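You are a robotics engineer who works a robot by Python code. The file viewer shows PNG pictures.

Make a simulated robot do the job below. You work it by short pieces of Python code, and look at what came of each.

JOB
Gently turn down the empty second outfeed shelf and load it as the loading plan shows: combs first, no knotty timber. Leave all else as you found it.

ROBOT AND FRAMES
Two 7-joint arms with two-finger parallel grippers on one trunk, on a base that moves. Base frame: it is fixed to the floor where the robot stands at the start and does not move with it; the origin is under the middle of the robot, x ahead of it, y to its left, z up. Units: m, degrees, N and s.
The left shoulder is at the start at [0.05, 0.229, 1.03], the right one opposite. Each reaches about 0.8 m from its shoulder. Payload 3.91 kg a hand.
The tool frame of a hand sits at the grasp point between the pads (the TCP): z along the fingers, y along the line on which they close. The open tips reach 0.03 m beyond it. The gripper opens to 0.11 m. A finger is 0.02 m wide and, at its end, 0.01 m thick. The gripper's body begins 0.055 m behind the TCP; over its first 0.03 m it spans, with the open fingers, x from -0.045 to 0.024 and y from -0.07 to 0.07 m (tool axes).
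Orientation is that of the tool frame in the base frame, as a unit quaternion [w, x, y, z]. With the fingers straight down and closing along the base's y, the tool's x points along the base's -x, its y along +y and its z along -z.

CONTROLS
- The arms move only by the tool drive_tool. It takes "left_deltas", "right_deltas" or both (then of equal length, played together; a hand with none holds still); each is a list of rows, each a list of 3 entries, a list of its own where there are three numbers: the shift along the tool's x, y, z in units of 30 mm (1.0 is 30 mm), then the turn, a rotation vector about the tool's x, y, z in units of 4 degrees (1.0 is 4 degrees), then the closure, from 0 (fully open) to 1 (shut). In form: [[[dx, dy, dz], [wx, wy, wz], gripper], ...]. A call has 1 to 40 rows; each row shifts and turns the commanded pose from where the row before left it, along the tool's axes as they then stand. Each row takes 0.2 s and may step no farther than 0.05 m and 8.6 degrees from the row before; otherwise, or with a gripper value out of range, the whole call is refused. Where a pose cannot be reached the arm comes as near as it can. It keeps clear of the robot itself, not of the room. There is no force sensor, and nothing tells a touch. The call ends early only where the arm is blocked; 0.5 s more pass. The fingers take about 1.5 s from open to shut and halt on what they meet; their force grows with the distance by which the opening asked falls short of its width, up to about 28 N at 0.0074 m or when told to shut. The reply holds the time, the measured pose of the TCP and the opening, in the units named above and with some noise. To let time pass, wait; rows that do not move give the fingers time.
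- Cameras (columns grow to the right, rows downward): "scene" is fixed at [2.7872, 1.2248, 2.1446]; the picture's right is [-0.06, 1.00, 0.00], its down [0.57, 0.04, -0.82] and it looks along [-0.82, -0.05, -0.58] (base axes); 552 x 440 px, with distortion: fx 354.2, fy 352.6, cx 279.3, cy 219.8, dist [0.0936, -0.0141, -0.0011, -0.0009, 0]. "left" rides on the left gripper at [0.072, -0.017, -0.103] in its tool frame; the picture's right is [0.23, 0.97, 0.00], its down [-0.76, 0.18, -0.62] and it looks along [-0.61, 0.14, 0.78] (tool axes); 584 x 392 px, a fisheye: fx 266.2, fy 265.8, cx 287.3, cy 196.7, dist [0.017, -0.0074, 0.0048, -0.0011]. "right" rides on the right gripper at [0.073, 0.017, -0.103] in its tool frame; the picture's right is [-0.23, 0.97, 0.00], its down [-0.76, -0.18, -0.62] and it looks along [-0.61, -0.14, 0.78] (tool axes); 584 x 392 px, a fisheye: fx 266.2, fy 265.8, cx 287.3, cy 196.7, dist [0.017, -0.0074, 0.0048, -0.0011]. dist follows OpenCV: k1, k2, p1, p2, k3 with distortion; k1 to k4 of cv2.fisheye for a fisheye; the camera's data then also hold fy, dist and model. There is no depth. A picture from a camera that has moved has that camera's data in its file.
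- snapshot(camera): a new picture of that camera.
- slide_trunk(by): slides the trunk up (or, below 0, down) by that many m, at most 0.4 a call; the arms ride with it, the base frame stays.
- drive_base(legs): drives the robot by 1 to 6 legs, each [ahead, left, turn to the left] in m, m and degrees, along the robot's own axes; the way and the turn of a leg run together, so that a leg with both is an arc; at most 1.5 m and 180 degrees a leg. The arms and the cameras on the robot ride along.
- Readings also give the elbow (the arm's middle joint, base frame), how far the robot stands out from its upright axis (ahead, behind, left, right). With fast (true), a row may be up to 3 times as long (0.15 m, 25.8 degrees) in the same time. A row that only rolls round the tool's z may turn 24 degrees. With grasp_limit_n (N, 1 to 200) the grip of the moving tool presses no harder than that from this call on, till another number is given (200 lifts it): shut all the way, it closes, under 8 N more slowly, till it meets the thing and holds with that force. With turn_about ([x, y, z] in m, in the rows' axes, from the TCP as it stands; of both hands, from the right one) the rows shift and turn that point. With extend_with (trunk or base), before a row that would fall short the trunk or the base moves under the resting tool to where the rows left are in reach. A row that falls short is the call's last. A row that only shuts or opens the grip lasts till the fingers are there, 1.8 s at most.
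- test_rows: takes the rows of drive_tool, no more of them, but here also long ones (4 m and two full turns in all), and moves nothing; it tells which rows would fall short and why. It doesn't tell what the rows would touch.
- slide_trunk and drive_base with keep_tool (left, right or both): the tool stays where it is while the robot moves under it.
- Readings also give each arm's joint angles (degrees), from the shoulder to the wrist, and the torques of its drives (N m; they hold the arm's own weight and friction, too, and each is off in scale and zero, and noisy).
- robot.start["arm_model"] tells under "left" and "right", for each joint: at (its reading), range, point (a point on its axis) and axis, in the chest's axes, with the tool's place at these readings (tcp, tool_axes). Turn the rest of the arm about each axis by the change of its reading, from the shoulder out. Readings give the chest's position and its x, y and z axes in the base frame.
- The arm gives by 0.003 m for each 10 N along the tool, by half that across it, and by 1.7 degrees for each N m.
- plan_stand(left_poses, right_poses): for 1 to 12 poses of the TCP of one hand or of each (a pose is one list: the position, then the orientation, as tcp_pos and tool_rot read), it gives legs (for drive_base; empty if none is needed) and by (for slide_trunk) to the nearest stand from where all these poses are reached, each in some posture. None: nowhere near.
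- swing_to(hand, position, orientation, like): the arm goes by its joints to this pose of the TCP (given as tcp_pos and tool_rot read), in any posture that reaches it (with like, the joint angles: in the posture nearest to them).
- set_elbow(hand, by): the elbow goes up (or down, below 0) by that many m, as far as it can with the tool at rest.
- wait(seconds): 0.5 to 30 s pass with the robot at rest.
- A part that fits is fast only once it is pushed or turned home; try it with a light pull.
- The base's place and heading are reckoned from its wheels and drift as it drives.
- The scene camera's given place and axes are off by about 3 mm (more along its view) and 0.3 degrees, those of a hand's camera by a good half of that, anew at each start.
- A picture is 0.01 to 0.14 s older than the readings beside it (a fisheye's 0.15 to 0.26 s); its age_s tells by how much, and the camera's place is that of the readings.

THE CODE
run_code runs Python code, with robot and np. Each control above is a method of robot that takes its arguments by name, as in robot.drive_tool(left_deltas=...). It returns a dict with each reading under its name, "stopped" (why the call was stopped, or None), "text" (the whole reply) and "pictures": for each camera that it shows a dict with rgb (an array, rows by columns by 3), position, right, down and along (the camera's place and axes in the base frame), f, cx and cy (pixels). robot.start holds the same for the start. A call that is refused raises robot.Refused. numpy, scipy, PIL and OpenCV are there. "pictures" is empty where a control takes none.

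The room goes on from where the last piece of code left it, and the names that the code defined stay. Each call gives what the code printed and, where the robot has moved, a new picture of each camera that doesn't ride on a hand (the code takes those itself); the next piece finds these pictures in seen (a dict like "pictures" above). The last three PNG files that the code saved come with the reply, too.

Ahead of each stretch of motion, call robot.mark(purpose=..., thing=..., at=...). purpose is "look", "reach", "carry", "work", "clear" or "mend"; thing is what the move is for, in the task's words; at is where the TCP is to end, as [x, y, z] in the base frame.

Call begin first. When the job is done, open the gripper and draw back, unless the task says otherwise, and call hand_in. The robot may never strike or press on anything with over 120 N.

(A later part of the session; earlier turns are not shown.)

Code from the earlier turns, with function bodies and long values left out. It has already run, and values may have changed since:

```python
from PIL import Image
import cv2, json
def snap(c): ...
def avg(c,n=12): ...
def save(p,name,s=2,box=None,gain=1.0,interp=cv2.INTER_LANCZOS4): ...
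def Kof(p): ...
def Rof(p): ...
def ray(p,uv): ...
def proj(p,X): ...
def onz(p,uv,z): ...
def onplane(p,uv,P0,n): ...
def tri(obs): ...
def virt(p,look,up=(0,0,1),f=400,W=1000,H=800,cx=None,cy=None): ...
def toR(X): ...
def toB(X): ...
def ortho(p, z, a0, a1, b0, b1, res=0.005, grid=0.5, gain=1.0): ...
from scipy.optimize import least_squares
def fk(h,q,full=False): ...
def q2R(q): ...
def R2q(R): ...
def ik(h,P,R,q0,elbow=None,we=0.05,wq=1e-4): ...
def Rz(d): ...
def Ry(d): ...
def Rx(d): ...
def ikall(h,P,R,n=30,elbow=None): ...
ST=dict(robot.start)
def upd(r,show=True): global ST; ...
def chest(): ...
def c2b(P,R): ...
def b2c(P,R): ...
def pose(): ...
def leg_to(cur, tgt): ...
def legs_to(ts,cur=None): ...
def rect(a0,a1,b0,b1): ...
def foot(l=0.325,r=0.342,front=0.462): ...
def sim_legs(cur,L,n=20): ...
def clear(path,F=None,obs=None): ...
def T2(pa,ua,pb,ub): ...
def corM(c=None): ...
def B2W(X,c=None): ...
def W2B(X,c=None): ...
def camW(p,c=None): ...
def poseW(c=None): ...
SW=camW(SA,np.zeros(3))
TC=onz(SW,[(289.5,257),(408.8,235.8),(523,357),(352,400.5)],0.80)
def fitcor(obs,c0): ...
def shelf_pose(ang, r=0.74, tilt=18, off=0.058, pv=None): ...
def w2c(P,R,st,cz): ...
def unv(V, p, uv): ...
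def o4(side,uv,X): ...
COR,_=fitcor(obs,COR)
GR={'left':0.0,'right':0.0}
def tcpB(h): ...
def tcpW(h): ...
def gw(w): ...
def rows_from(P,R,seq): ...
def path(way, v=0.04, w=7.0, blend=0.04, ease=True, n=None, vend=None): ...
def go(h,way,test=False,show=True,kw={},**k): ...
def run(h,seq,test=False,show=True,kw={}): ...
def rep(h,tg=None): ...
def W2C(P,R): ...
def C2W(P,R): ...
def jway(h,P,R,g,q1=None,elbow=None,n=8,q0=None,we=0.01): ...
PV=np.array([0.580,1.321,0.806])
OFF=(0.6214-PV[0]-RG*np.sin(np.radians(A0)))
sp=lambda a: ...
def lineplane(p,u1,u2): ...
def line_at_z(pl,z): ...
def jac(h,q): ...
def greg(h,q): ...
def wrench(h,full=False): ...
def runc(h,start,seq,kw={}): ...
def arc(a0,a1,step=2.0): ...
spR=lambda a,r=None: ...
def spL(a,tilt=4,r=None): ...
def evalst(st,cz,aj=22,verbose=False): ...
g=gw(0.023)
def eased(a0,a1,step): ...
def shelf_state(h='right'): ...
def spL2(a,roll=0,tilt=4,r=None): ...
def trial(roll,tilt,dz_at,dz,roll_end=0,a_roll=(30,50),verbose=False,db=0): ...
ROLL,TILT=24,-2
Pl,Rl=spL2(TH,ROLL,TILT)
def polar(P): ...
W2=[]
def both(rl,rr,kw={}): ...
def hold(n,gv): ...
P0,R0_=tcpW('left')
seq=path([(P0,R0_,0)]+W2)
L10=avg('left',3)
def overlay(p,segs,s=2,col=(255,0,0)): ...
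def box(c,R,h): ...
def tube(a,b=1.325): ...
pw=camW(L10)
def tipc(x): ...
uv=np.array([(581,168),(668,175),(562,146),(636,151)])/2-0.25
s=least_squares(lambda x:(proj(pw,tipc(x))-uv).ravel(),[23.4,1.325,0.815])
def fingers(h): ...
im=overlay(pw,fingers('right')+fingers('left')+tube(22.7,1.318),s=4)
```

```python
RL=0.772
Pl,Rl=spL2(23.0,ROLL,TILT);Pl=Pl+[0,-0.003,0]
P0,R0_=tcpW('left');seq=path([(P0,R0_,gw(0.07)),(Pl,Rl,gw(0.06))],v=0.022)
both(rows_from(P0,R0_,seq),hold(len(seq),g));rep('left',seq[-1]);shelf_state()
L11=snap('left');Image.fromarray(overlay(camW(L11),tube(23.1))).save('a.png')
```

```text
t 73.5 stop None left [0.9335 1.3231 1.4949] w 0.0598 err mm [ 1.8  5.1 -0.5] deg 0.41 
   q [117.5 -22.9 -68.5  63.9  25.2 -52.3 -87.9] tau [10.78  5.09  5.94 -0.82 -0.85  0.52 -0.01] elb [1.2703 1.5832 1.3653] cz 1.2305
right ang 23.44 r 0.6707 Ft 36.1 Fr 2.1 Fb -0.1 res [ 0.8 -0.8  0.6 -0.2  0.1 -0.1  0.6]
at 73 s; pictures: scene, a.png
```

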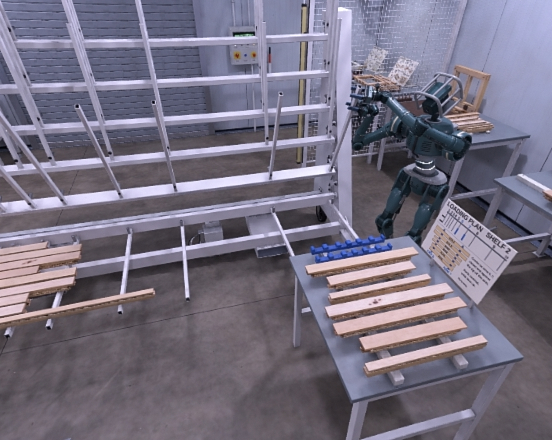

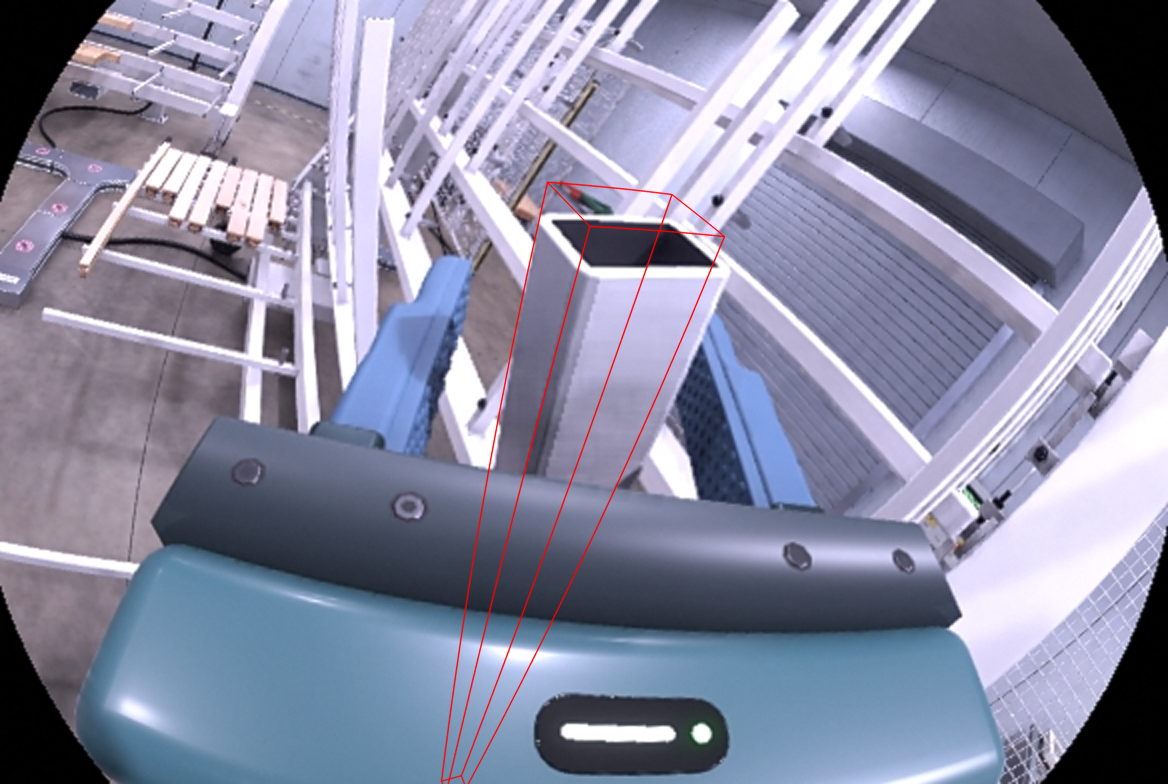

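```python
robot.mark(purpose='work',thing='second outfeed shelf',at=W2B(spR(88,0.67)[0]).tolist())
gl=gw(0.024)
r=upd(robot.drive_tool(left_deltas=hold(1,gl),right_deltas=hold(1,g)),False);GR['left']=gl
AL,AR,RO=23.0,21.2,ROLL
def lower(al,ar,ro,step=2.0):
    global AL,AR,RO
    s=eased(0,1,step/max(abs(al-AL),abs(ar-AR)))
    rl=rows_from(*spL2(AL,RO,TILT),[(*spL2(AL+(al-AL)*x,RO+(ro-RO)*x,TILT),gl) for x in s])
    rr=rows_from(*spR(AR,0.67),[(*spR(AR+(ar-AR)*x,0.67),g) for x in s])
    t=robot.test_rows(left_deltas=rl,right_deltas=rr)['text']
    if 'every row' not in t: print('NOT RUN',t);return
    both(rl,rr);AL,AR,RO=al,ar,ro
    rep('left',spL2(AL,RO,TILT));rep('right',spR(AR,0.67));shelf_state('left');shelf_state('right')
lower(25.2,25.0,24,step=1.2)
```

```text
t 75.8 stop None left [0.9678 1.3228 1.4767] w 0.0356 err mm [ 9.9  1.8 -4.7] deg 1.30 
   q [112.7 -16.7 -69.4  74.   21.  -55.6 -82.7] tau [17.03 -2.97  8.34  0.74 -1.76  3.81 -0.64] elb [1.3043 1.5718 1.3492] cz 1.2297
t 75.8 stop None right [0.927  1.3223 1.3826] w 0.0296 err mm [14.5  1.3 -7.6] deg 1.40 
   q [ 41.5  37.5   3.5 143.6   9.9 -80.7   0.4] tau [11.13  4.16  7.24  0.07 -2.86  0.52  0.48] elb [0.7651 1.4805 1.0624] cz 1.2297
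left ang 26.01 r 0.7728 Ft 23.5 Fr -4.7 Fb 5.1 res [ 1.3  0.2 -1.  -0.3  0.1 -0.  -0.6]
right ang 26.40 r 0.6708 Ft 13.2 Fr 1.7 Fb -3.4 res [ 0.9 -1.4 -0.1 -0.  -0.  -0.1  0.5]
at 76 s; pictures: scene
```

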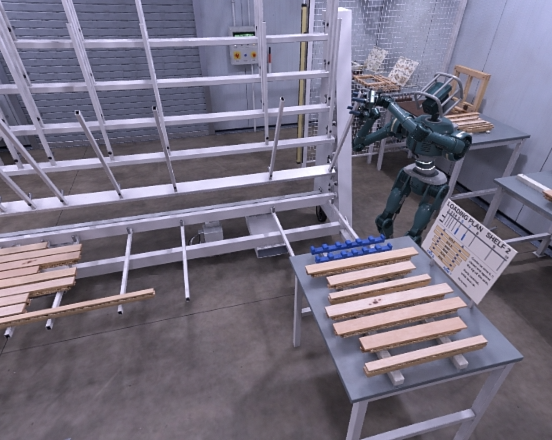

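```python
r=upd(robot.slide_trunk(by=-0.07,keep_tool='both'),False);print(r['stopped'])
rep('left',spL2(AL,RO,TILT));rep('right',spR(AR,0.67));shelf_state('left');shelf_state('right')
if r['stopped'] is None: lower(47,46.5,10,step=2.0)
L12=snap('left');save(L12,'a.png',2)
```

```text
None
t 77.4 stop None left [0.9675 1.3227 1.4769] w 0.0356 err mm [ 9.5  1.7 -4.5] deg 1.34 
   q [121.7 -19.5 -64.6  61.   31.7 -51.4 -91.5] tau [17.69 -0.27  8.04  0.91 -2.06  4.45 -0.51] elb [1.2834 1.5955 1.313 ] cz 1.1591
t 77.4 stop None right [0.9267 1.3224 1.3826] w 0.03 err mm [14.2  1.4 -7.6] deg 1.67 
   q [ 62.1  38.6  -2.9 135.5  15.5 -89.7  -1.2] tau [10.51  3.62  6.95 -0.88 -2.63  0.65  0.48] elb [0.7782 1.4349 1.0605] cz 1.1591
left ang 25.98 r 0.7728 Ft 25.9 Fr -9.2 Fb 6.0 res [ 0.5 -0.3 -1.1  0.1 -0.1 -0.1 -0.5]
right ang 26.38 r 0.6706 Ft 11.5 Fr 1.7 Fb -2.7 res [-0.5 -1.4  0.5  0.2 -0.1  0.   0.5]
t 80.5 stop None left [1.1978 1.3201 1.2815] w 0.0326 err mm [ 16.1  -0.9 -11.2] deg 1.74 
   q [ 88.7  15.8 -68.3 110.6   9.1 -68.9 -63.1] tau [ 23.54 -13.78  10.61   5.17  -2.2    6.24  -0.39] elb [1.4812 1.5949 1.1602] cz 1.161
t 80.5 stop None right [1.1236 1.3245 1.213 ] w 0.0302 err mm [ 20.1   3.5 -14.7] deg 1.94 
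   q [ 49.4  25.8 -45.  134.1 -25.4 -85.5   0.4] tau [15.71  4.05 13.44  6.5  -5.06 -0.79  0.59] elb [0.8471 1.4547 0.9832] cz 1.161
left ang 48.41 r 0.7777 Ft 34.1 Fr 6.5 Fb 7.9 res [ 2.2  0.2 -0.6 -0.4  0.3 -0.1 -0.4]
right ang 48.58 r 0.6769 Ft 24.4 Fr 9.1 Fb -6.6 res [ 0.3 -0.3  1.1  0.4  0.2 -0.1  0.6]
at 80 s; pictures: scene, a.png
```

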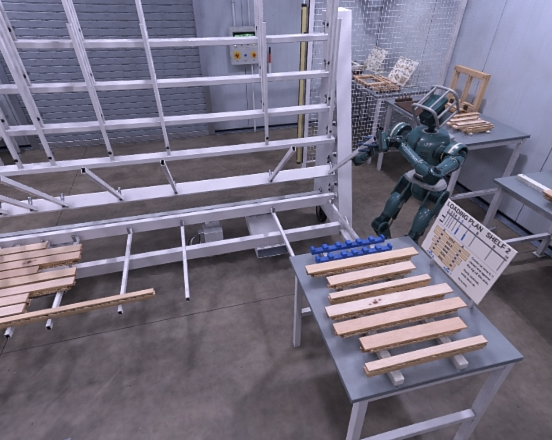

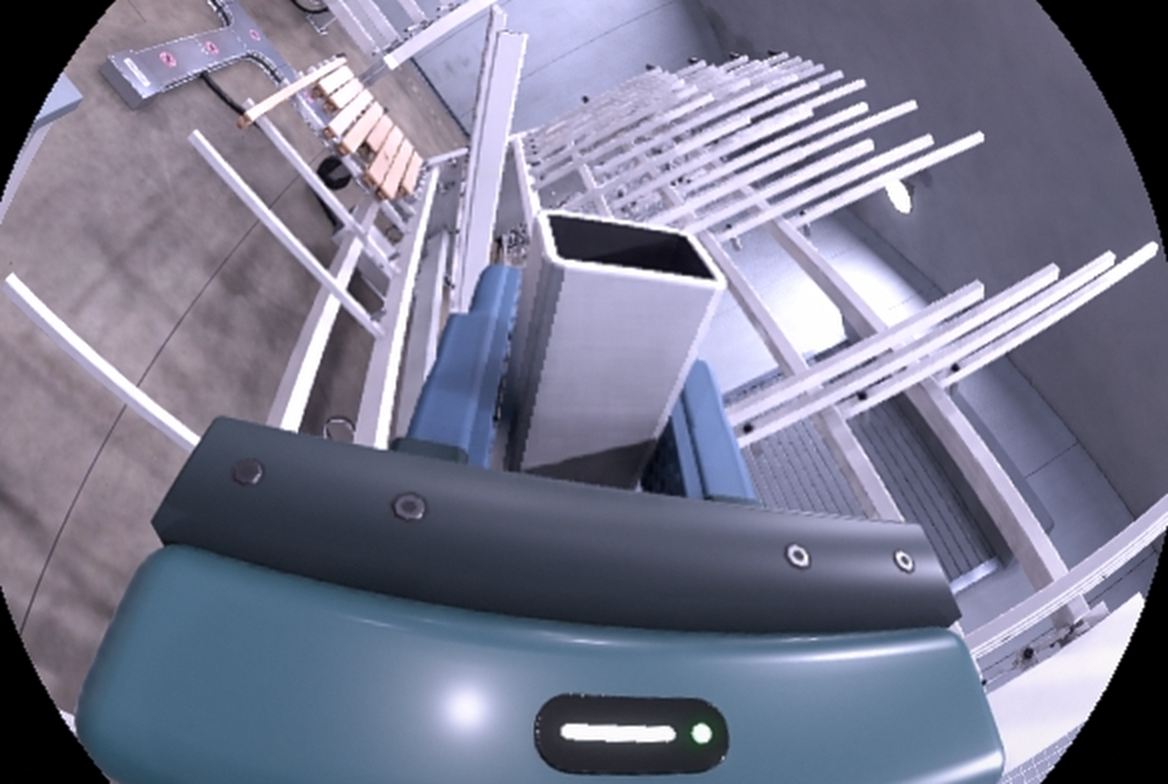

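```python
lower(76,75.2,0,step=2.0)
L13=snap('left');save(L13,'a.png',2)
```

```text
t 84.3 stop None left [1.3554 1.3188 0.9205] w 0.0305 err mm [ 13.1  -2.2 -19.5] deg 0.46 
   q [ 35.8  35.2 -64.  101.  -44.9 -35.1 -11.5] tau [ 24.2  -11.15   9.    20.49  -3.23   3.32  -0.38] elb [1.5272 1.7602 0.9504] cz 1.1599
t 84.3 stop None right [1.2535 1.3268 0.8978] w 0.0303 err mm [ 11.8   5.8 -26.8] deg 1.95 
   q [ 35.   14.  -75.3  91.9 -57.2 -72.8  15.3] tau [21.03 -0.95 13.29 14.5  -6.48 -4.55  0.39] elb [0.8918 1.5199 0.9144] cz 1.1599
left ang 77.62 r 0.7819 Ft 31.7 Fr 12.5 Fb -0.2 res [ 1.4  0.7 -0.8  1.2  0.4 -0.  -0.4]
right ang 77.65 r 0.6776 Ft 37.9 Fr 17.9 Fb -9.5 res [ 0.6 -0.5  0.6  1.7  0.4 -0.1  0.4]
at 84 s; pictures: scene, a.png
```

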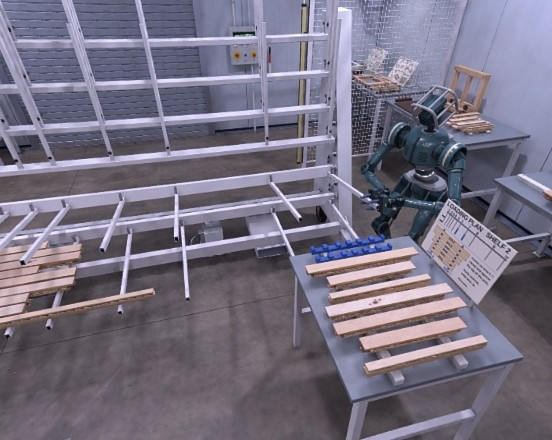

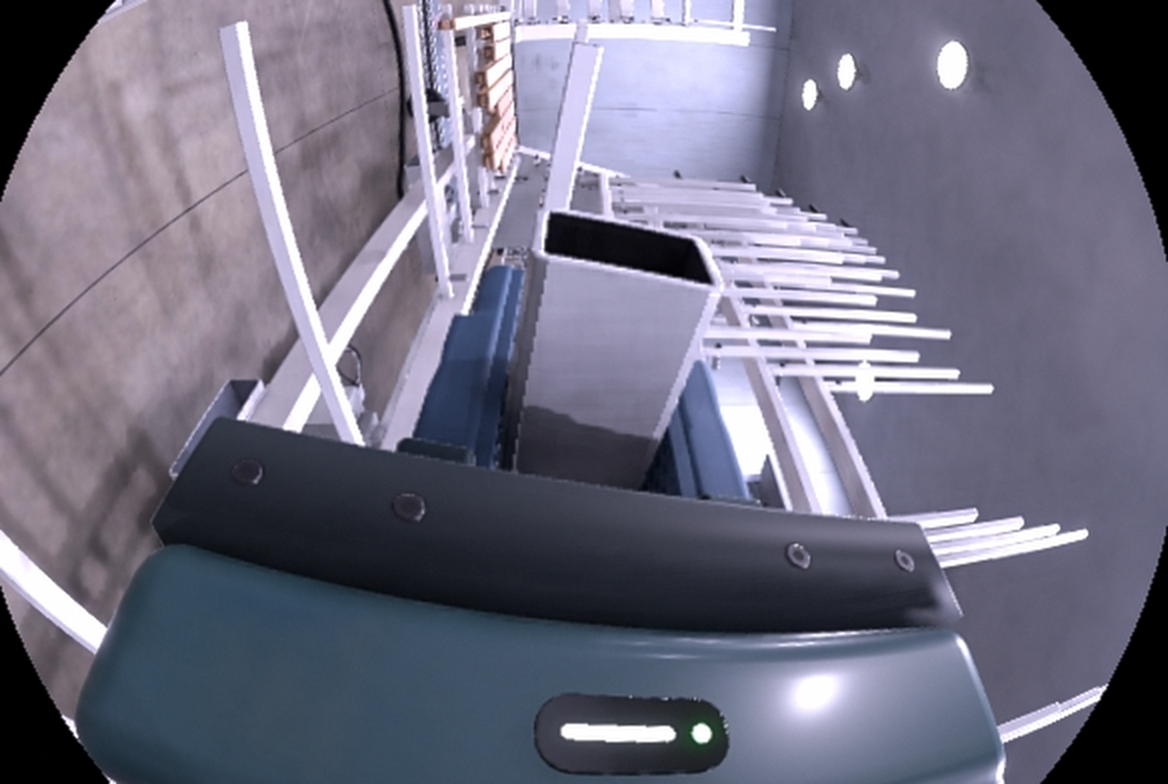

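```python
DR=0.0
def lower2(al,ar,dr,s):
    global AL,AR,DR
    rl=rows_from(*spL2(AL,0,TILT,RL+DR),[(*spL2(AL+(al-AL)*x,0,TILT,RL+DR+(dr-DR)*x),gl) for x in s])
    rr=rows_from(*spR(AR,0.67+DR),[(*spR(AR+(ar-AR)*x,0.67+DR+(dr-DR)*x),g) for x in s])
    t=robot.test_rows(left_deltas=rl,right_deltas=rr)['text']
    if 'every row' not in t: print('NOT RUN',t);return
    both(rl,rr);AL,AR,DR=al,ar,dr
    rep('left');rep('right');shelf_state('left');shelf_state('right')
st=np.array([0.4,0.8,1.2,1.3,1.2,1.0,0.8,0.7,0.6,0.5,0.5,0.4,0.4,0.4,0.35,0.3,0.3,0.25,0.2]);print(st.sum())
lower2(AL+st.sum(),AR+st.sum()+0.15,0.006,np.cumsum(st)/st.sum());print(AL,AR)
```

```text
11.600000000000001
t 88.4 stop None left [1.3618 1.3202 0.765 ] w 0.0302  
   q [ 27.8  24.4 -65.4  69.6 -96.5 -32.5  48.2] tau [24.03 -6.14  9.12 19.07 -3.22 -4.95 -0.41] elb [1.4692 1.7598 0.9068] cz 1.1587
t 88.4 stop None right [1.2583 1.327  0.7642] w 0.0302  
   q [ 32.4   5.8 -82.9  63.9 -63.8 -69.   26.3] tau [19.19 -7.5   6.95 11.6  -4.32 -3.61  0.57] elb [0.9301 1.5471 0.899 ] cz 1.1587
left ang 89.02 r 0.7810 Ft 36.6 Fr 6.7 Fb -10.4 res [ 0.4  0.7 -0.3  0.8  0.1  0.1 -0.4]
right ang 88.93 r 0.6774 Ft 27.4 Fr 7.3 Fb -6.6 res [ 0.6 -0.9  0.3  1.5  0.4 -0.1  0.6]
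87.6 86.95000000000002
at 88 s; pictures: scene
```

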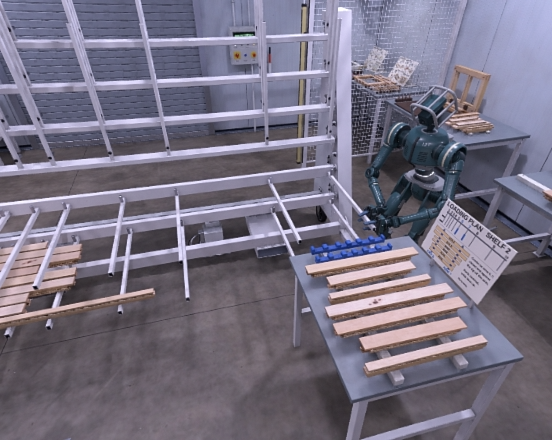

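```python
lower2(AL+1.5,AR+1.6,DR,np.linspace(0,1,8)[1:])
```

```text
t 90.0 stop None left [1.3618 1.3204 0.7617] w 0.0303  
   q [ 28.5  23.4 -66.5  66.8 -97.6 -33.5  51.5] tau [10.13 -4.62  1.52  8.36 -1.4  -0.41 -0.38] elb [1.4661 1.7561 0.9066] cz 1.16
t 90.0 stop None right [1.2584 1.3263 0.7621] w 0.0303  
   q [ 32.4   5.1 -82.9  61.6 -64.1 -68.   26.9] tau [ 4.67 -4.82  1.15  4.46  0.11 -0.47  0.43] elb [0.9344 1.5513 0.8985] cz 1.16
left ang 89.26 r 0.7811 Ft 5.1 Fr 8.5 Fb -3.3 res [ 0.2  0.2 -0.2 -0.1 -0.1  0.  -0.4]
right ang 89.11 r 0.6777 Ft -2.7 Fr 3.6 Fb -7.9 res [ 0.3 -1.4  0.4  0.4  0.3 -0.2  0.4]
at 90 s; pictures: scene
```

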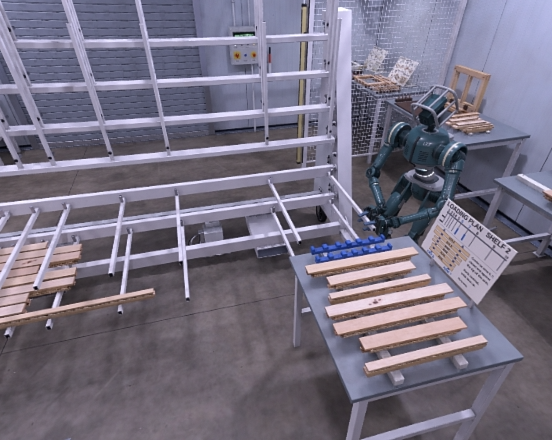

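```python
QT2=[-6.6,8.5,-12.7,135,1.2,-74.9,6.8]
def retreat_way(h,back,qt,n=8):
    P,R=tcpW(h);Pb=P-back*R[:,2];q0=np.array(ST[h+'_joint angles'])
    qb=ik(h,*W2C(Pb,R),q0)[0]
    W=[(Pb,R,gw(0.06))]
    qt=np.array(qt,float)
    for s in np.linspace(0,1,n+1)[1:]:
        p,r=C2W(*fk(h,qb+(qt-qb)*s));W.append((p,r,gw(0.06)))
    return W
WL=retreat_way('left',0.075,QT2);WR=retreat_way('right',0.08,QT2)
for a,b in zip(WL,WR): print(a[0],b[0],round(np.linalg.norm(a[0]-b[0]),3))
# legs, from the scene picture
def local_from_scene(uv,st,y):
    C=Rz(st[2]);X=onplane(SW,uv,np.array([st[0],st[1],0])+C[:,1]*y,C[:,1]);return C.T@(X-[st[0],st[1],0])
for y in(-0.13,-0.18): print('knee',local_from_scene((390,229),(1.117,1.889,-55),y),'hip',local_from_scene((409,180),(1.117,1.889,-55),y))
print('toes',[Rz(0.8).T@(onz(SW,uv,0.0)-[0.1775,1.99,0]) for uv in[(360,216),(383.5,212.5)]])
```

```text
[1.3651 1.3953 0.7618] [1.2335 1.4023 0.7622] 0.132
[1.3681 1.3867 0.801 ] [1.2245 1.3984 0.7681] 0.148
[1.3786 1.3865 0.8292] [1.213  1.3947 0.7756] 0.174
[1.3907 1.3934 0.8471] [1.1987 1.3907 0.7859] 0.201
[1.3998 1.4057 0.8574] [1.181  1.3863 0.8   ] 0.227
[1.4034 1.4219 0.864 ] [1.1591 1.3815 0.8182] 0.252
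[1.4011 1.441  0.871 ] [1.1326 1.3774 0.8406] 0.278
[1.3937 1.4624 0.8812] [1.1018 1.3754 0.8668] 0.305
[1.3825 1.4861 0.8963] [1.068  1.3774 0.8967] 0.333
knee [ 0.1632 -0.13    0.4912] hip [ 0.0027 -0.13    0.8548]
knee [ 0.0182 -0.18    0.3847] hip [-0.1526 -0.18    0.7717]
toes [array([ 0.0633, -0.0823,  0.    ]), array([0.0703, 0.188 , 0.    ])]
at 90 s; pictures: none, as the robot has not moved
```

```python
WL=retreat_way('left',0.085,QT2);WR=retreat_way('right',0.095,QT2)
def twopaths(WL,WR,**k):
    sl=path([(*tcpW('left'),GR['left'])]+WL,**k);sr=path([(*tcpW('right'),GR['right'])]+WR,**k);n=max(len(sl),len(sr))
    sl=path([(*tcpW('left'),GR['left'])]+WL,n=n,**k);sr=path([(*tcpW('right'),GR['right'])]+WR,n=n,**k)
    return rows_from(*tcpW('left'),sl),rows_from(*tcpW('right'),sr),sl,sr
GR['left']=GR['right']=gw(0.06)
rl,rr,sl,sr=twopaths(WL,WR,blend=0.015,v=0.03)
t=robot.test_rows(left_deltas=rl,right_deltas=rr)['text'];print(len(rl),t)
if 'every row' in t:
    robot.mark(purpose='clear',thing='second outfeed shelf',at=W2B(WR[-1][0]).tolist())
    both(hold(1,gw(0.06)),hold(1,gw(0.06)));rep('left');rep('right')
    rl,rr,sl,sr=twopaths(WL,WR,blend=0.015,v=0.03)
    both(rl,rr);rep('left',sl[-1]);rep('right',sr[-1]);print(ST['stands out'])
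```

```text
21 every row is in reach
t 91.8 stop None left [1.3653 1.3207 0.7643] w 0.0599  
   q [ 28.5  24.  -66.1  67.8 -97.2 -33.   50.6] tau [11.75 -0.01  4.43  4.53 -0.41 -0.64  0.04] elb [1.4699 1.7579 0.9087] cz 1.1587
t 91.8 stop None right [1.2578 1.3303 0.7616] w 0.06  
   q [ 32.    5.3 -83.   62.3 -64.2 -68.4  27.1] tau [ 9.43 -4.28  2.72  4.81 -0.63 -0.56  0.06] elb [0.9281 1.5499 0.8973] cz 1.1587
t 96.9 stop None left [1.3829 1.4852 0.8972] w 0.0599 err mm [ 0.4 -0.9  0.9] deg 0.30 
   q [  0.2  27.2 -23.9 134.9   3.2 -74.5  28.2] tau [ 5.19  1.86  2.76  5.5  -0.49  0.85 -0.01] elb [1.4524 1.8834 0.8805] cz 1.1603
t 96.9 stop None right [1.0667 1.3764 0.8966] w 0.06 err mm [-1.3 -1.1 -0.1] deg 0.25 
   q [  3.2  32.9 -28.3 134.8   3.9 -73.6  34.3] tau [ 4.65  1.79  2.84  5.89 -0.28  0.61  0.12] elb [0.7432 1.6285 0.8955] cz 1.1603
[0.459, 0.295, 0.431, 0.459]
at 97 s; pictures: scene
```

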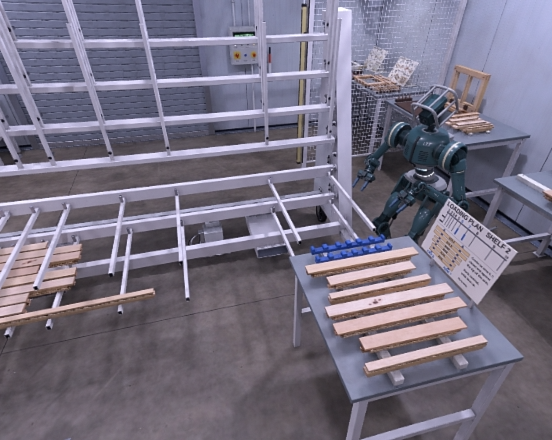

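```python
robot.mark(purpose='reach',thing='combs (way round the table)',at=W2B([1.65,0.9,1.0]).tolist())
upd(robot.set_elbow(hand='left',by=-0.06),False);upd(robot.set_elbow(hand='right',by=-0.07),False)
upd(robot.slide_trunk(by=0.06))
L14=avg('left',4);R14=avg('right',4);S14=avg('scene',8)
def world_model():
    S=box([1.98,1.111,0.7875],np.eye(3),[0.42,0.38,0.0125])
    for b in ARMB:
        S+=box([1.0,b,0.759],Ry(-0.8),[0.395,0.01,0.015])+box([1.075,b,0.539],Ry(-0.8),[0.395,0.01,0.015])
    return S
ARMB=[-0.55,-0.218,0.128,0.837,1.327]
Image.fromarray(overlay(camW(L14),world_model())).save('a.png');Image.fromarray(overlay(camW(R14),world_model())).save('b.png')
Image.fromarray(overlay(camW(S14,np.zeros(3)),world_model(),s=3)).save('c.png')
```

```text
t 100.4 stopped: None
 base a,b [1.0854 1.7944] hd(rack) -74.4 chest z 1.2188 out [0.46, 0.295, 0.347, 0.309]
  left tcpR [1.358  1.4294 0.9555] w 0.0599 q [ -5.3  12.1 -14.6 134.9   1.4 -75.3  11.2] elbR [1.3729 1.8324 0.9134]
  right tcpR [1.0391 1.3407 0.9565] w 0.06 q [ -6.9   5.7 -11.4 134.6   0.9 -74.9   3.5] elbR [0.847  1.6944 0.9113]
at 100 s; pictures: scene, a.png, b.png, c.png
```

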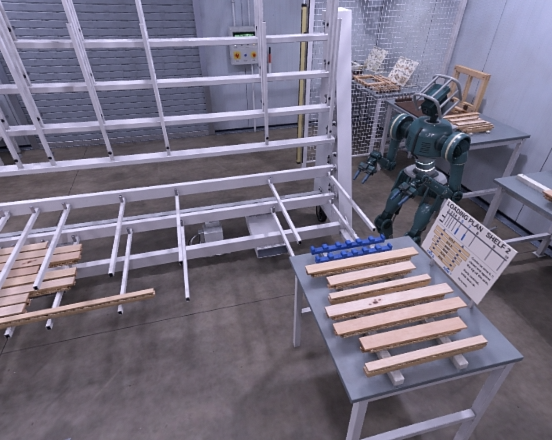

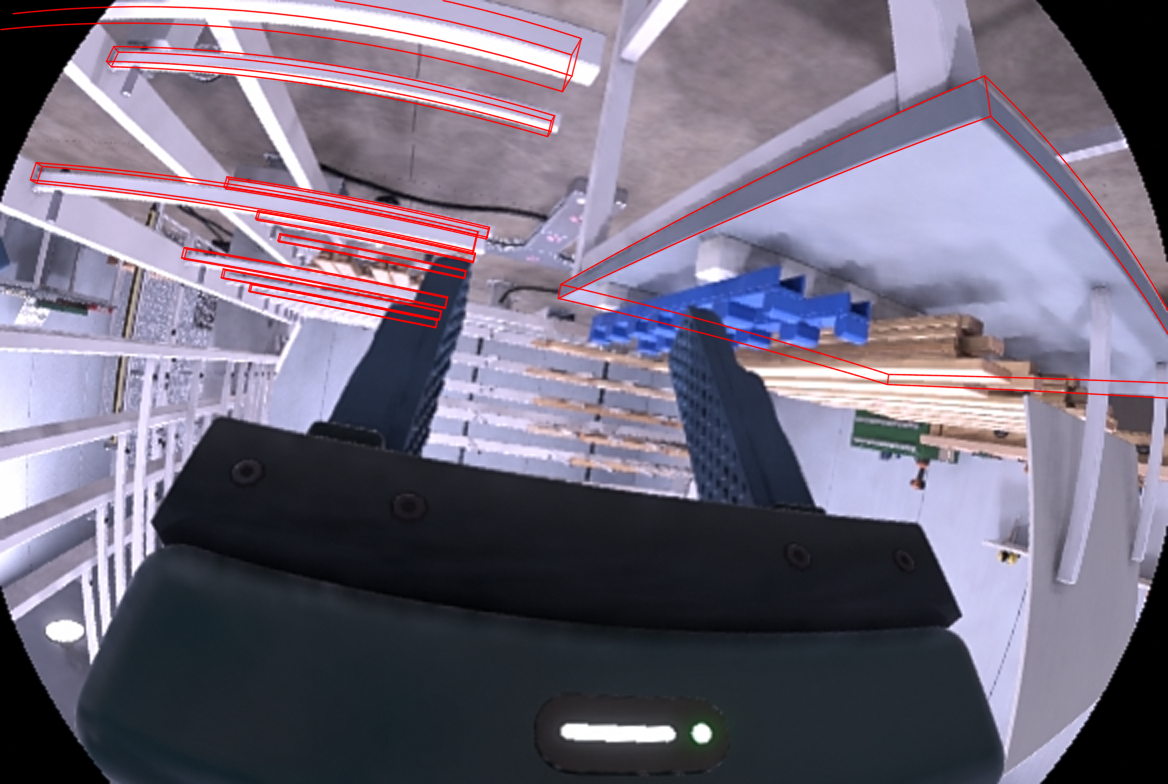

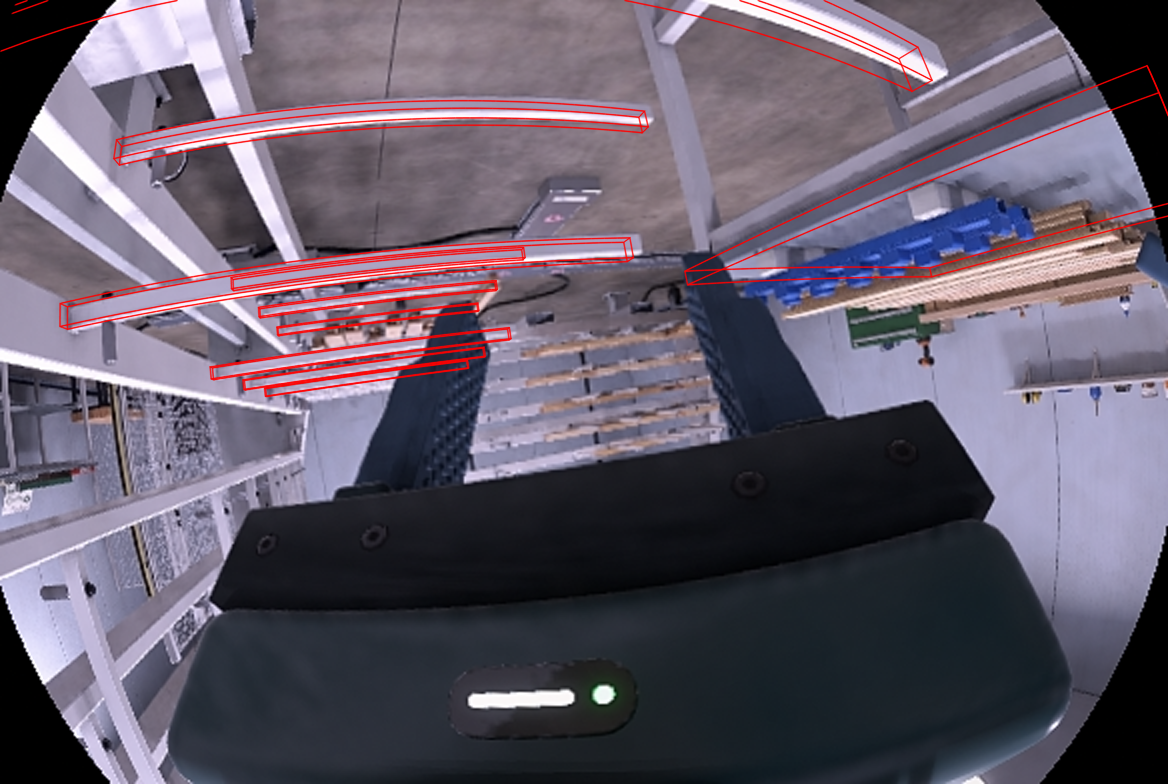

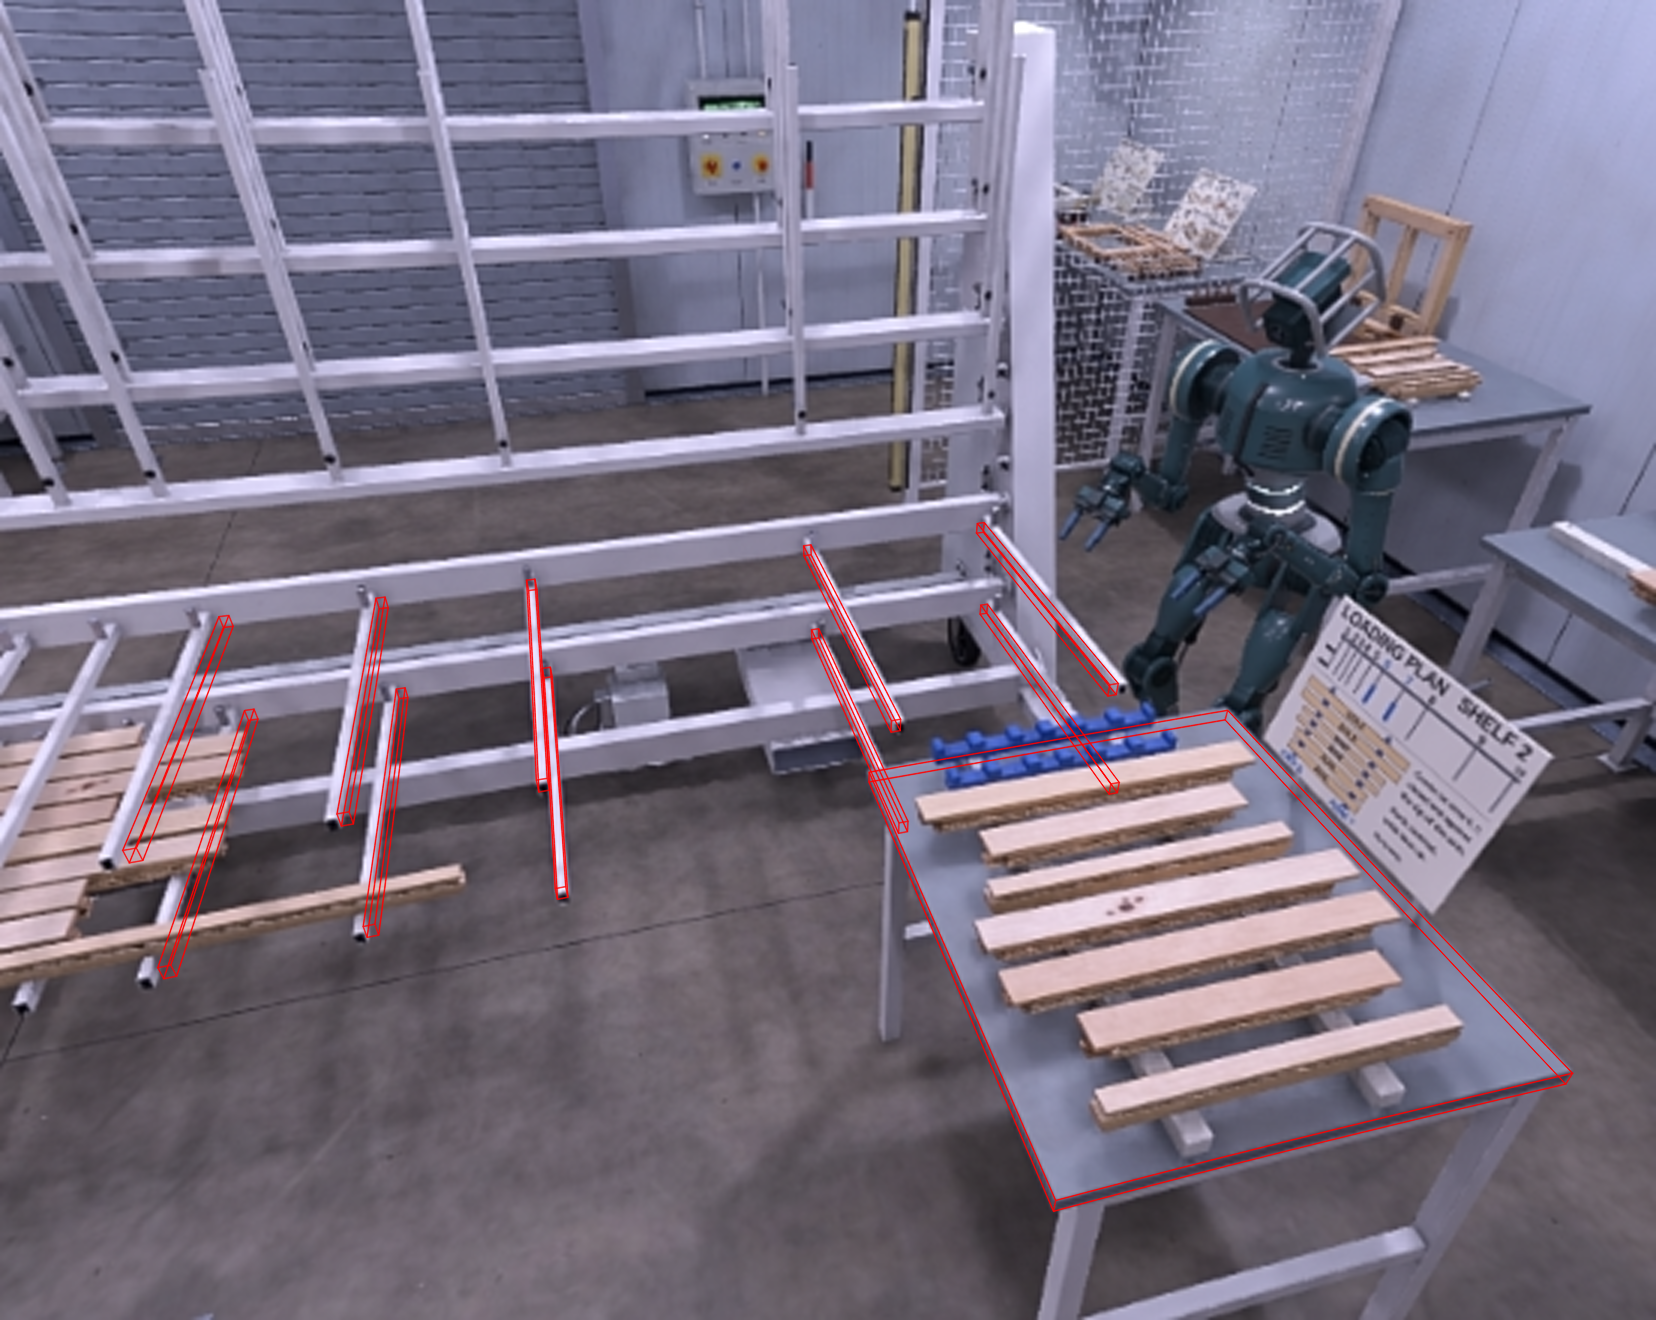

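```python
OBS={'col':(0.14,0.80,1.38,1.53),'t3':(1.15,2.9,2.38,3.3),'table':(1.555,2.41,0.73,1.50),'board':(1.72,2.26,1.40,1.52),'t2':(-0.68,0.45,2.52,3.3)}
LOW={'col':(0.14,0.80,1.38,1.53),'outr':(0.8,0.98,1.33,1.43),'t3a':(1.17,1.25,2.38,2.46),'t3b':(2.77,2.85,2.38,2.46),'l1':(1.57,1.63,1.42,1.48),'l2':(2.33,2.39,1.42,1.48),'l3':(2.33,2.39,0.74,0.80),'l4':(1.57,1.63,0.74,0.80),'rail':(1.82,2.08,-2.5,-0.575)}
SQ=np.array([(x,y) for x in np.linspace(-.295,.295,13) for y in np.linspace(-.295,.295,13) if max(abs(x),abs(y))>0.29])
L=legs_to([(1.13,1.94,0)],poseW());p=sim_legs(poseW(),L);print(L,clear(p,foot(0.347,0.309)),clear(p,SQ,LOW))
upd(robot.drive_base(legs=L));print(poseW())
L15=avg('left',3);R15=avg('right',3)
Image.fromarray(overlay(camW(R15),world_model())).save('b.png')
V=virt(camW(L15),[1,0,0],f=450,W=1500,H=800,cy=200);save(V,'a.png',1);print(V['position'])
```

```text
[[-0.02857241829169662, 0.12272851778086963, 70.93211915542065]] {'col': 0.075, 't3': 0.093, 'table': 0.05, 'board': 0.176, 't2': 0.541} {'col': 0.073, 'outr': 0.013, 't3a': 0.11, 't3b': 1.294, 'l1': 0.201, 'l2': 0.864, 'l3': 1.215, 'l4': 0.761, 'rail': 2.135}
t 103.9 stopped: None
 base a,b [1.1381 1.8964] hd(rack) -2.9 chest z 1.22 out [0.46, 0.295, 0.347, 0.309]
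  left tcpR [1.5659 2.0431 0.9575] w 0.0599 q [ -5.3  12.1 -14.6 134.9   1.5 -75.4  11.2] elbR [1.192  2.1842 0.9157]
  right tcpR [1.5518 1.7099 0.9565] w 0.06 q [ -6.8   5.7 -11.4 134.7   0.9 -75.    3.5] elbR [1.1569 1.6407 0.91  ]
(1.1302069565224233, 1.9379677378008746, 0.6116584424997127)
[1.4257 2.1131 0.9642]
at 104 s; pictures: scene, b.png, a.png
```

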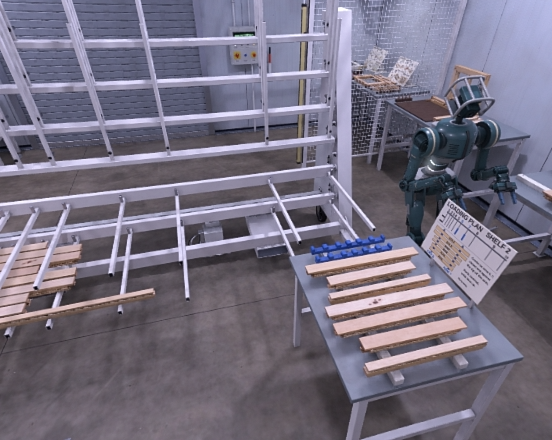

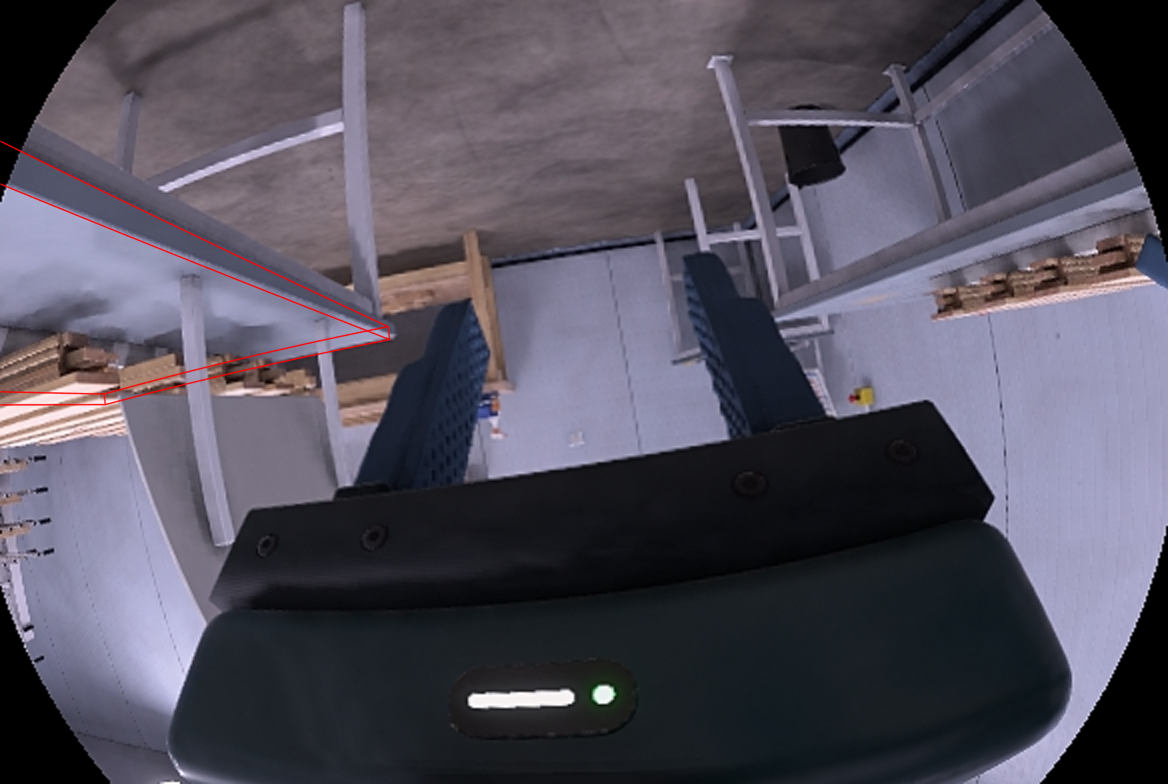

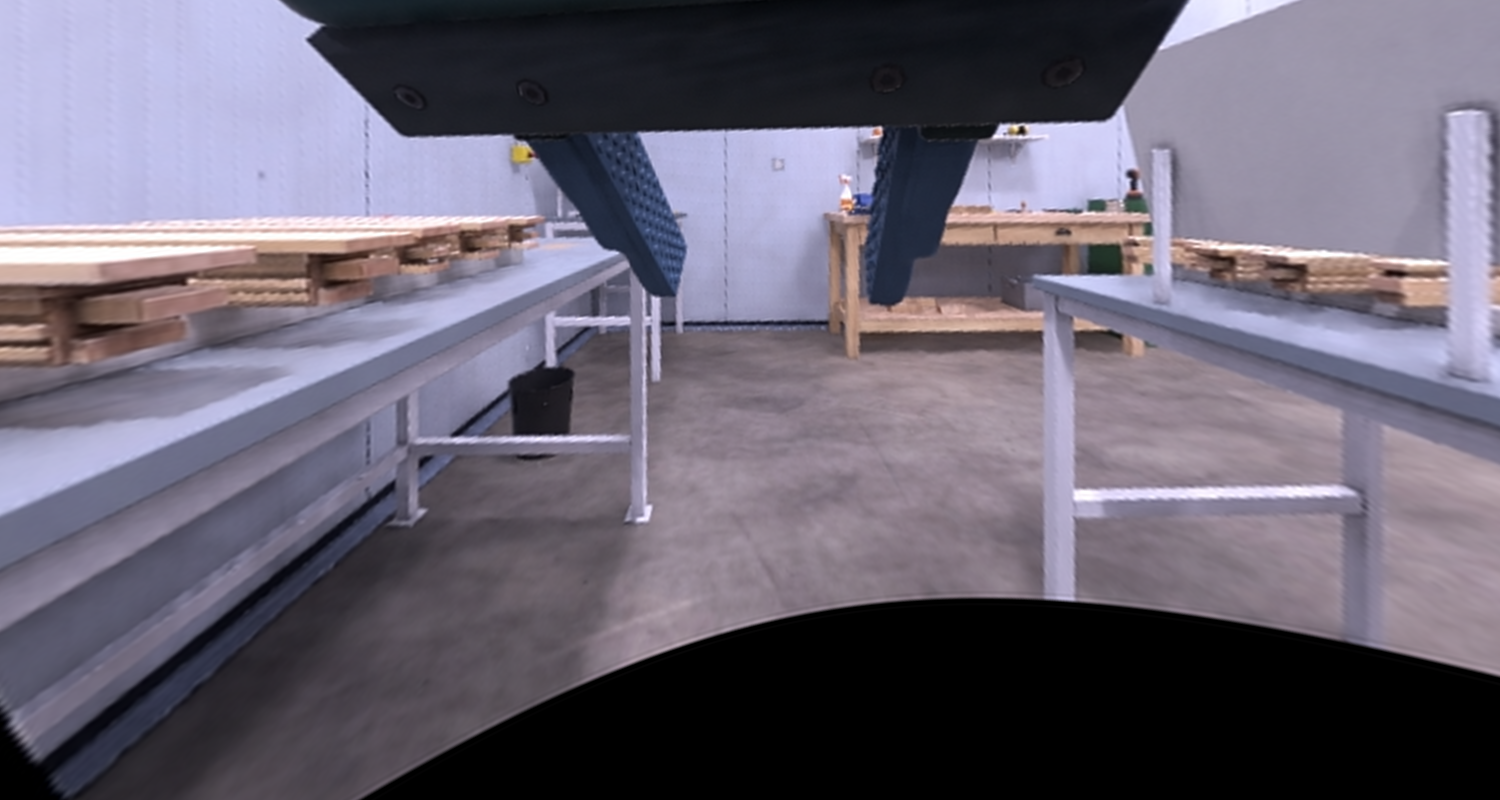

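```python
L=legs_to([(2.50,1.95,0),(2.97,1.48,-90),(2.97,0.73,-90),(2.40,0.16,-180),(1.98,0.16,-265)],poseW());p=sim_legs(poseW(),L);print(np.round(L,3),clear(p,foot(0.347,0.309)),clear(p,SQ,LOW))
upd(robot.drive_base(legs=L));print(poseW())
L16=avg('left',8);R16=avg('right',8);S16=avg('scene',4)
Image.fromarray(overlay(camW(R16),world_model())).save('b.png');Image.fromarray(overlay(camW(L16),world_model())).save('a.png')
```

```text
[[  1.37    0.005  -0.612]
 [  0.738   0.    -90.   ]
 [  0.75   -0.      0.   ]
 [  0.895  -0.    -90.   ]
 [  0.34    0.312 -85.   ]] {'col': 0.202, 't3': 0.081, 'table': 0.089, 'board': 0.116, 't2': 0.543} {'col': 0.116, 'outr': 0.21, 't3a': 0.144, 't3b': 0.12, 'l1': 0.168, 'l2': 0.174, 'l3': 0.27, 'l4': 0.313, 'rail': 0.243}
t 126.4 stopped: None
 base a,b [1.7903 0.1558] hd(rack) 85.2 chest z 1.2191 out [0.46, 0.295, 0.347, 0.308]
  left tcpR [1.6603 0.5921 0.9573] w 0.0599 q [ -5.2  12.1 -14.6 134.9   1.4 -75.4  11.2] elbR [1.5072 0.2207 0.914 ]
  right tcpR [1.9916 0.5657 0.9565] w 0.06 q [ -6.8   5.7 -11.4 134.7   0.9 -75.    3.5] elbR [2.0468 0.167  0.9106]
(1.8906985573879398, 0.24159792994263402, 88.71749247714654)
at 126 s; pictures: scene, b.png, a.png
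```

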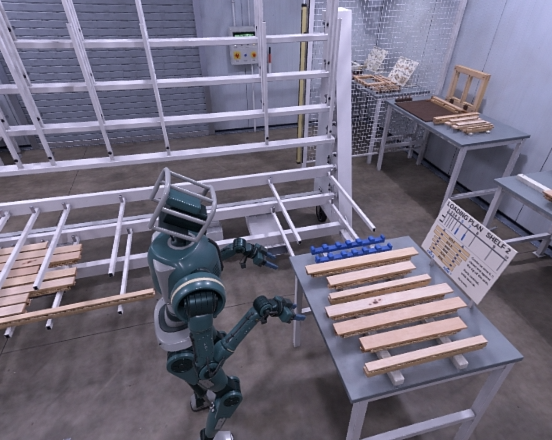

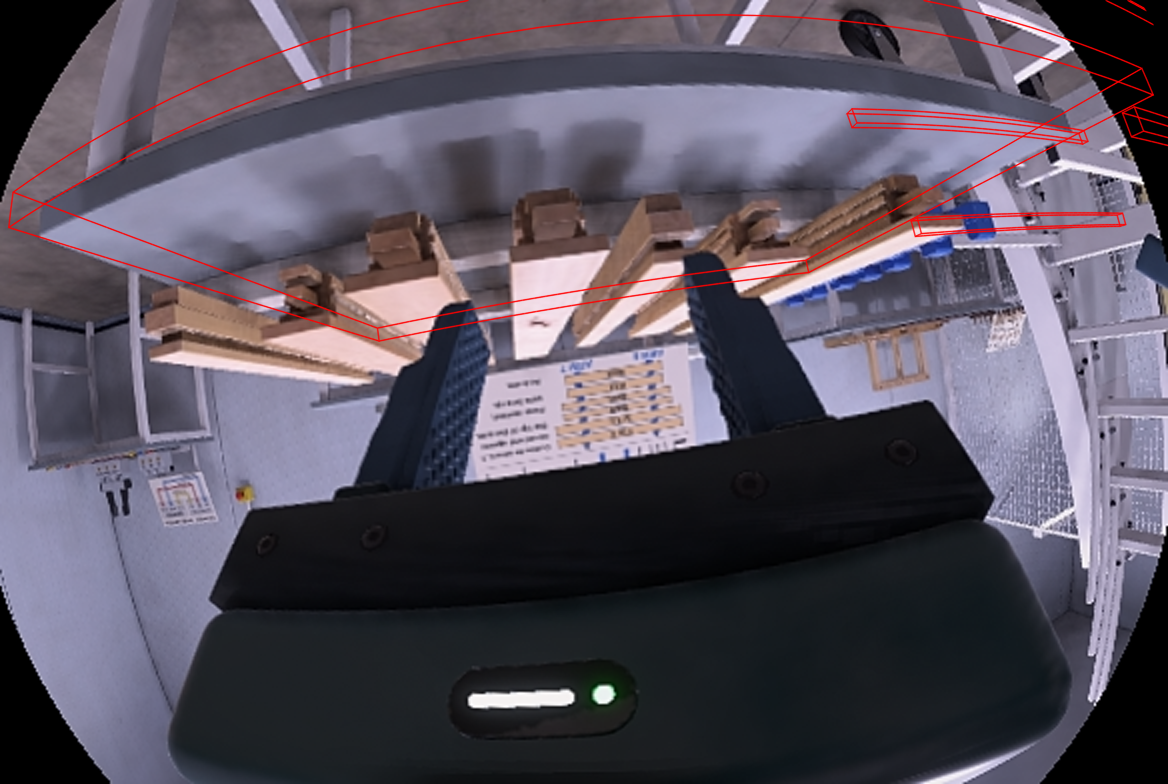

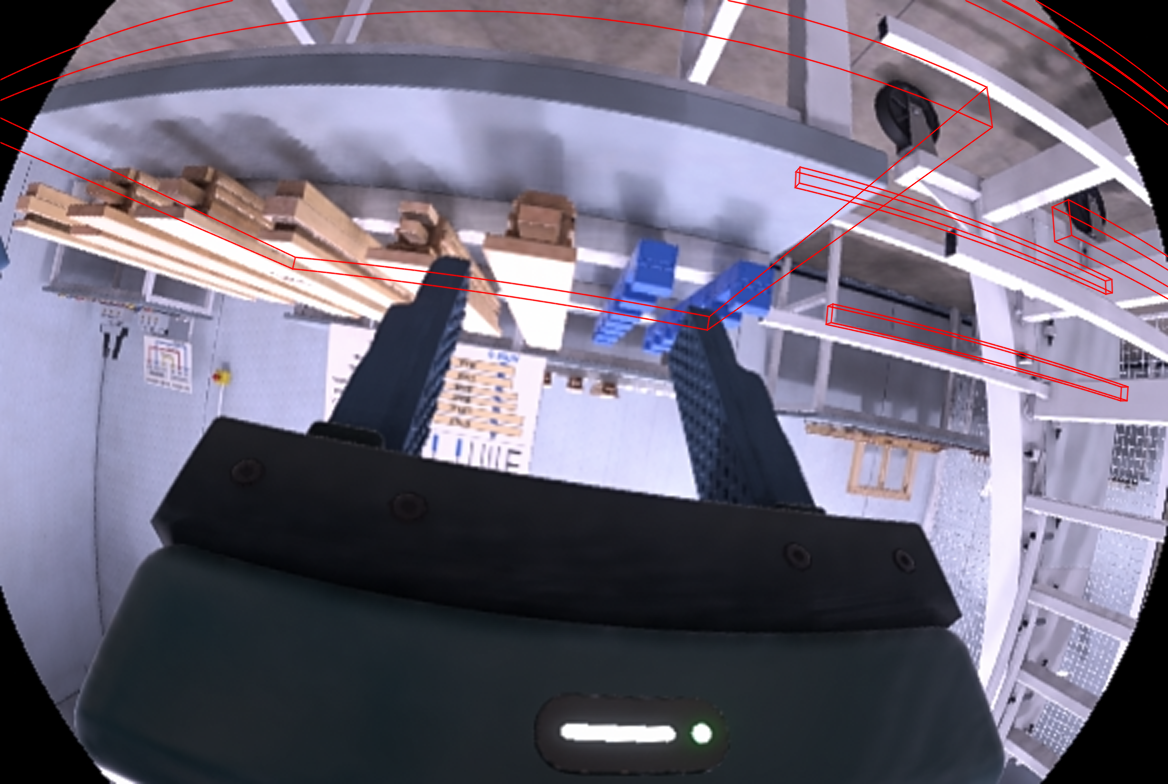

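```python
h2=lambda uv:np.array(uv,float)/2-0.25
obs=[(L16,h2((886,178)),TC[0]),(R16,h2((40,236)),TC[3]),(L16,h2((953,243)),(1.40,0.837,0.763)),(L16,h2((882,30)),(1.478,0.837,0.543)),(R16,h2((1083,147)),TC[0])]
COR,e=fitcor(obs,COR);print(COR,e,poseW());C16=COR.copy()
VL16=virt(camW(L16),[0,1,0],f=900,W=1600,H=800,cx=450,cy=100);VR16=virt(camW(R16),[0,1,0],f=900,W=1700,H=800,cx=900,cy=100)
save(VL16,'a.png',1);save(VR16,'b.png',1);print(VL16['position'],VR16['position'])
save(virt(camW(R16),[-0.08,1,0.03],f=2200,W=1400,H=700),'c.png',1)
```

```text
[ 0.1762 -0.2375  8.1035] [[-1.2  5.4]
 [-2.8  3.4]
 [ 4.5  0.7]
 [ 3.6  0.4]
 [-6.3 -7.3]] (1.9262494546285869, 0.1704639166970798, 93.30064403620875)
[1.7388 0.4559 0.9636] [2.082  0.4758 0.9635]
at 126 s; pictures: a.png, b.png, c.png
```

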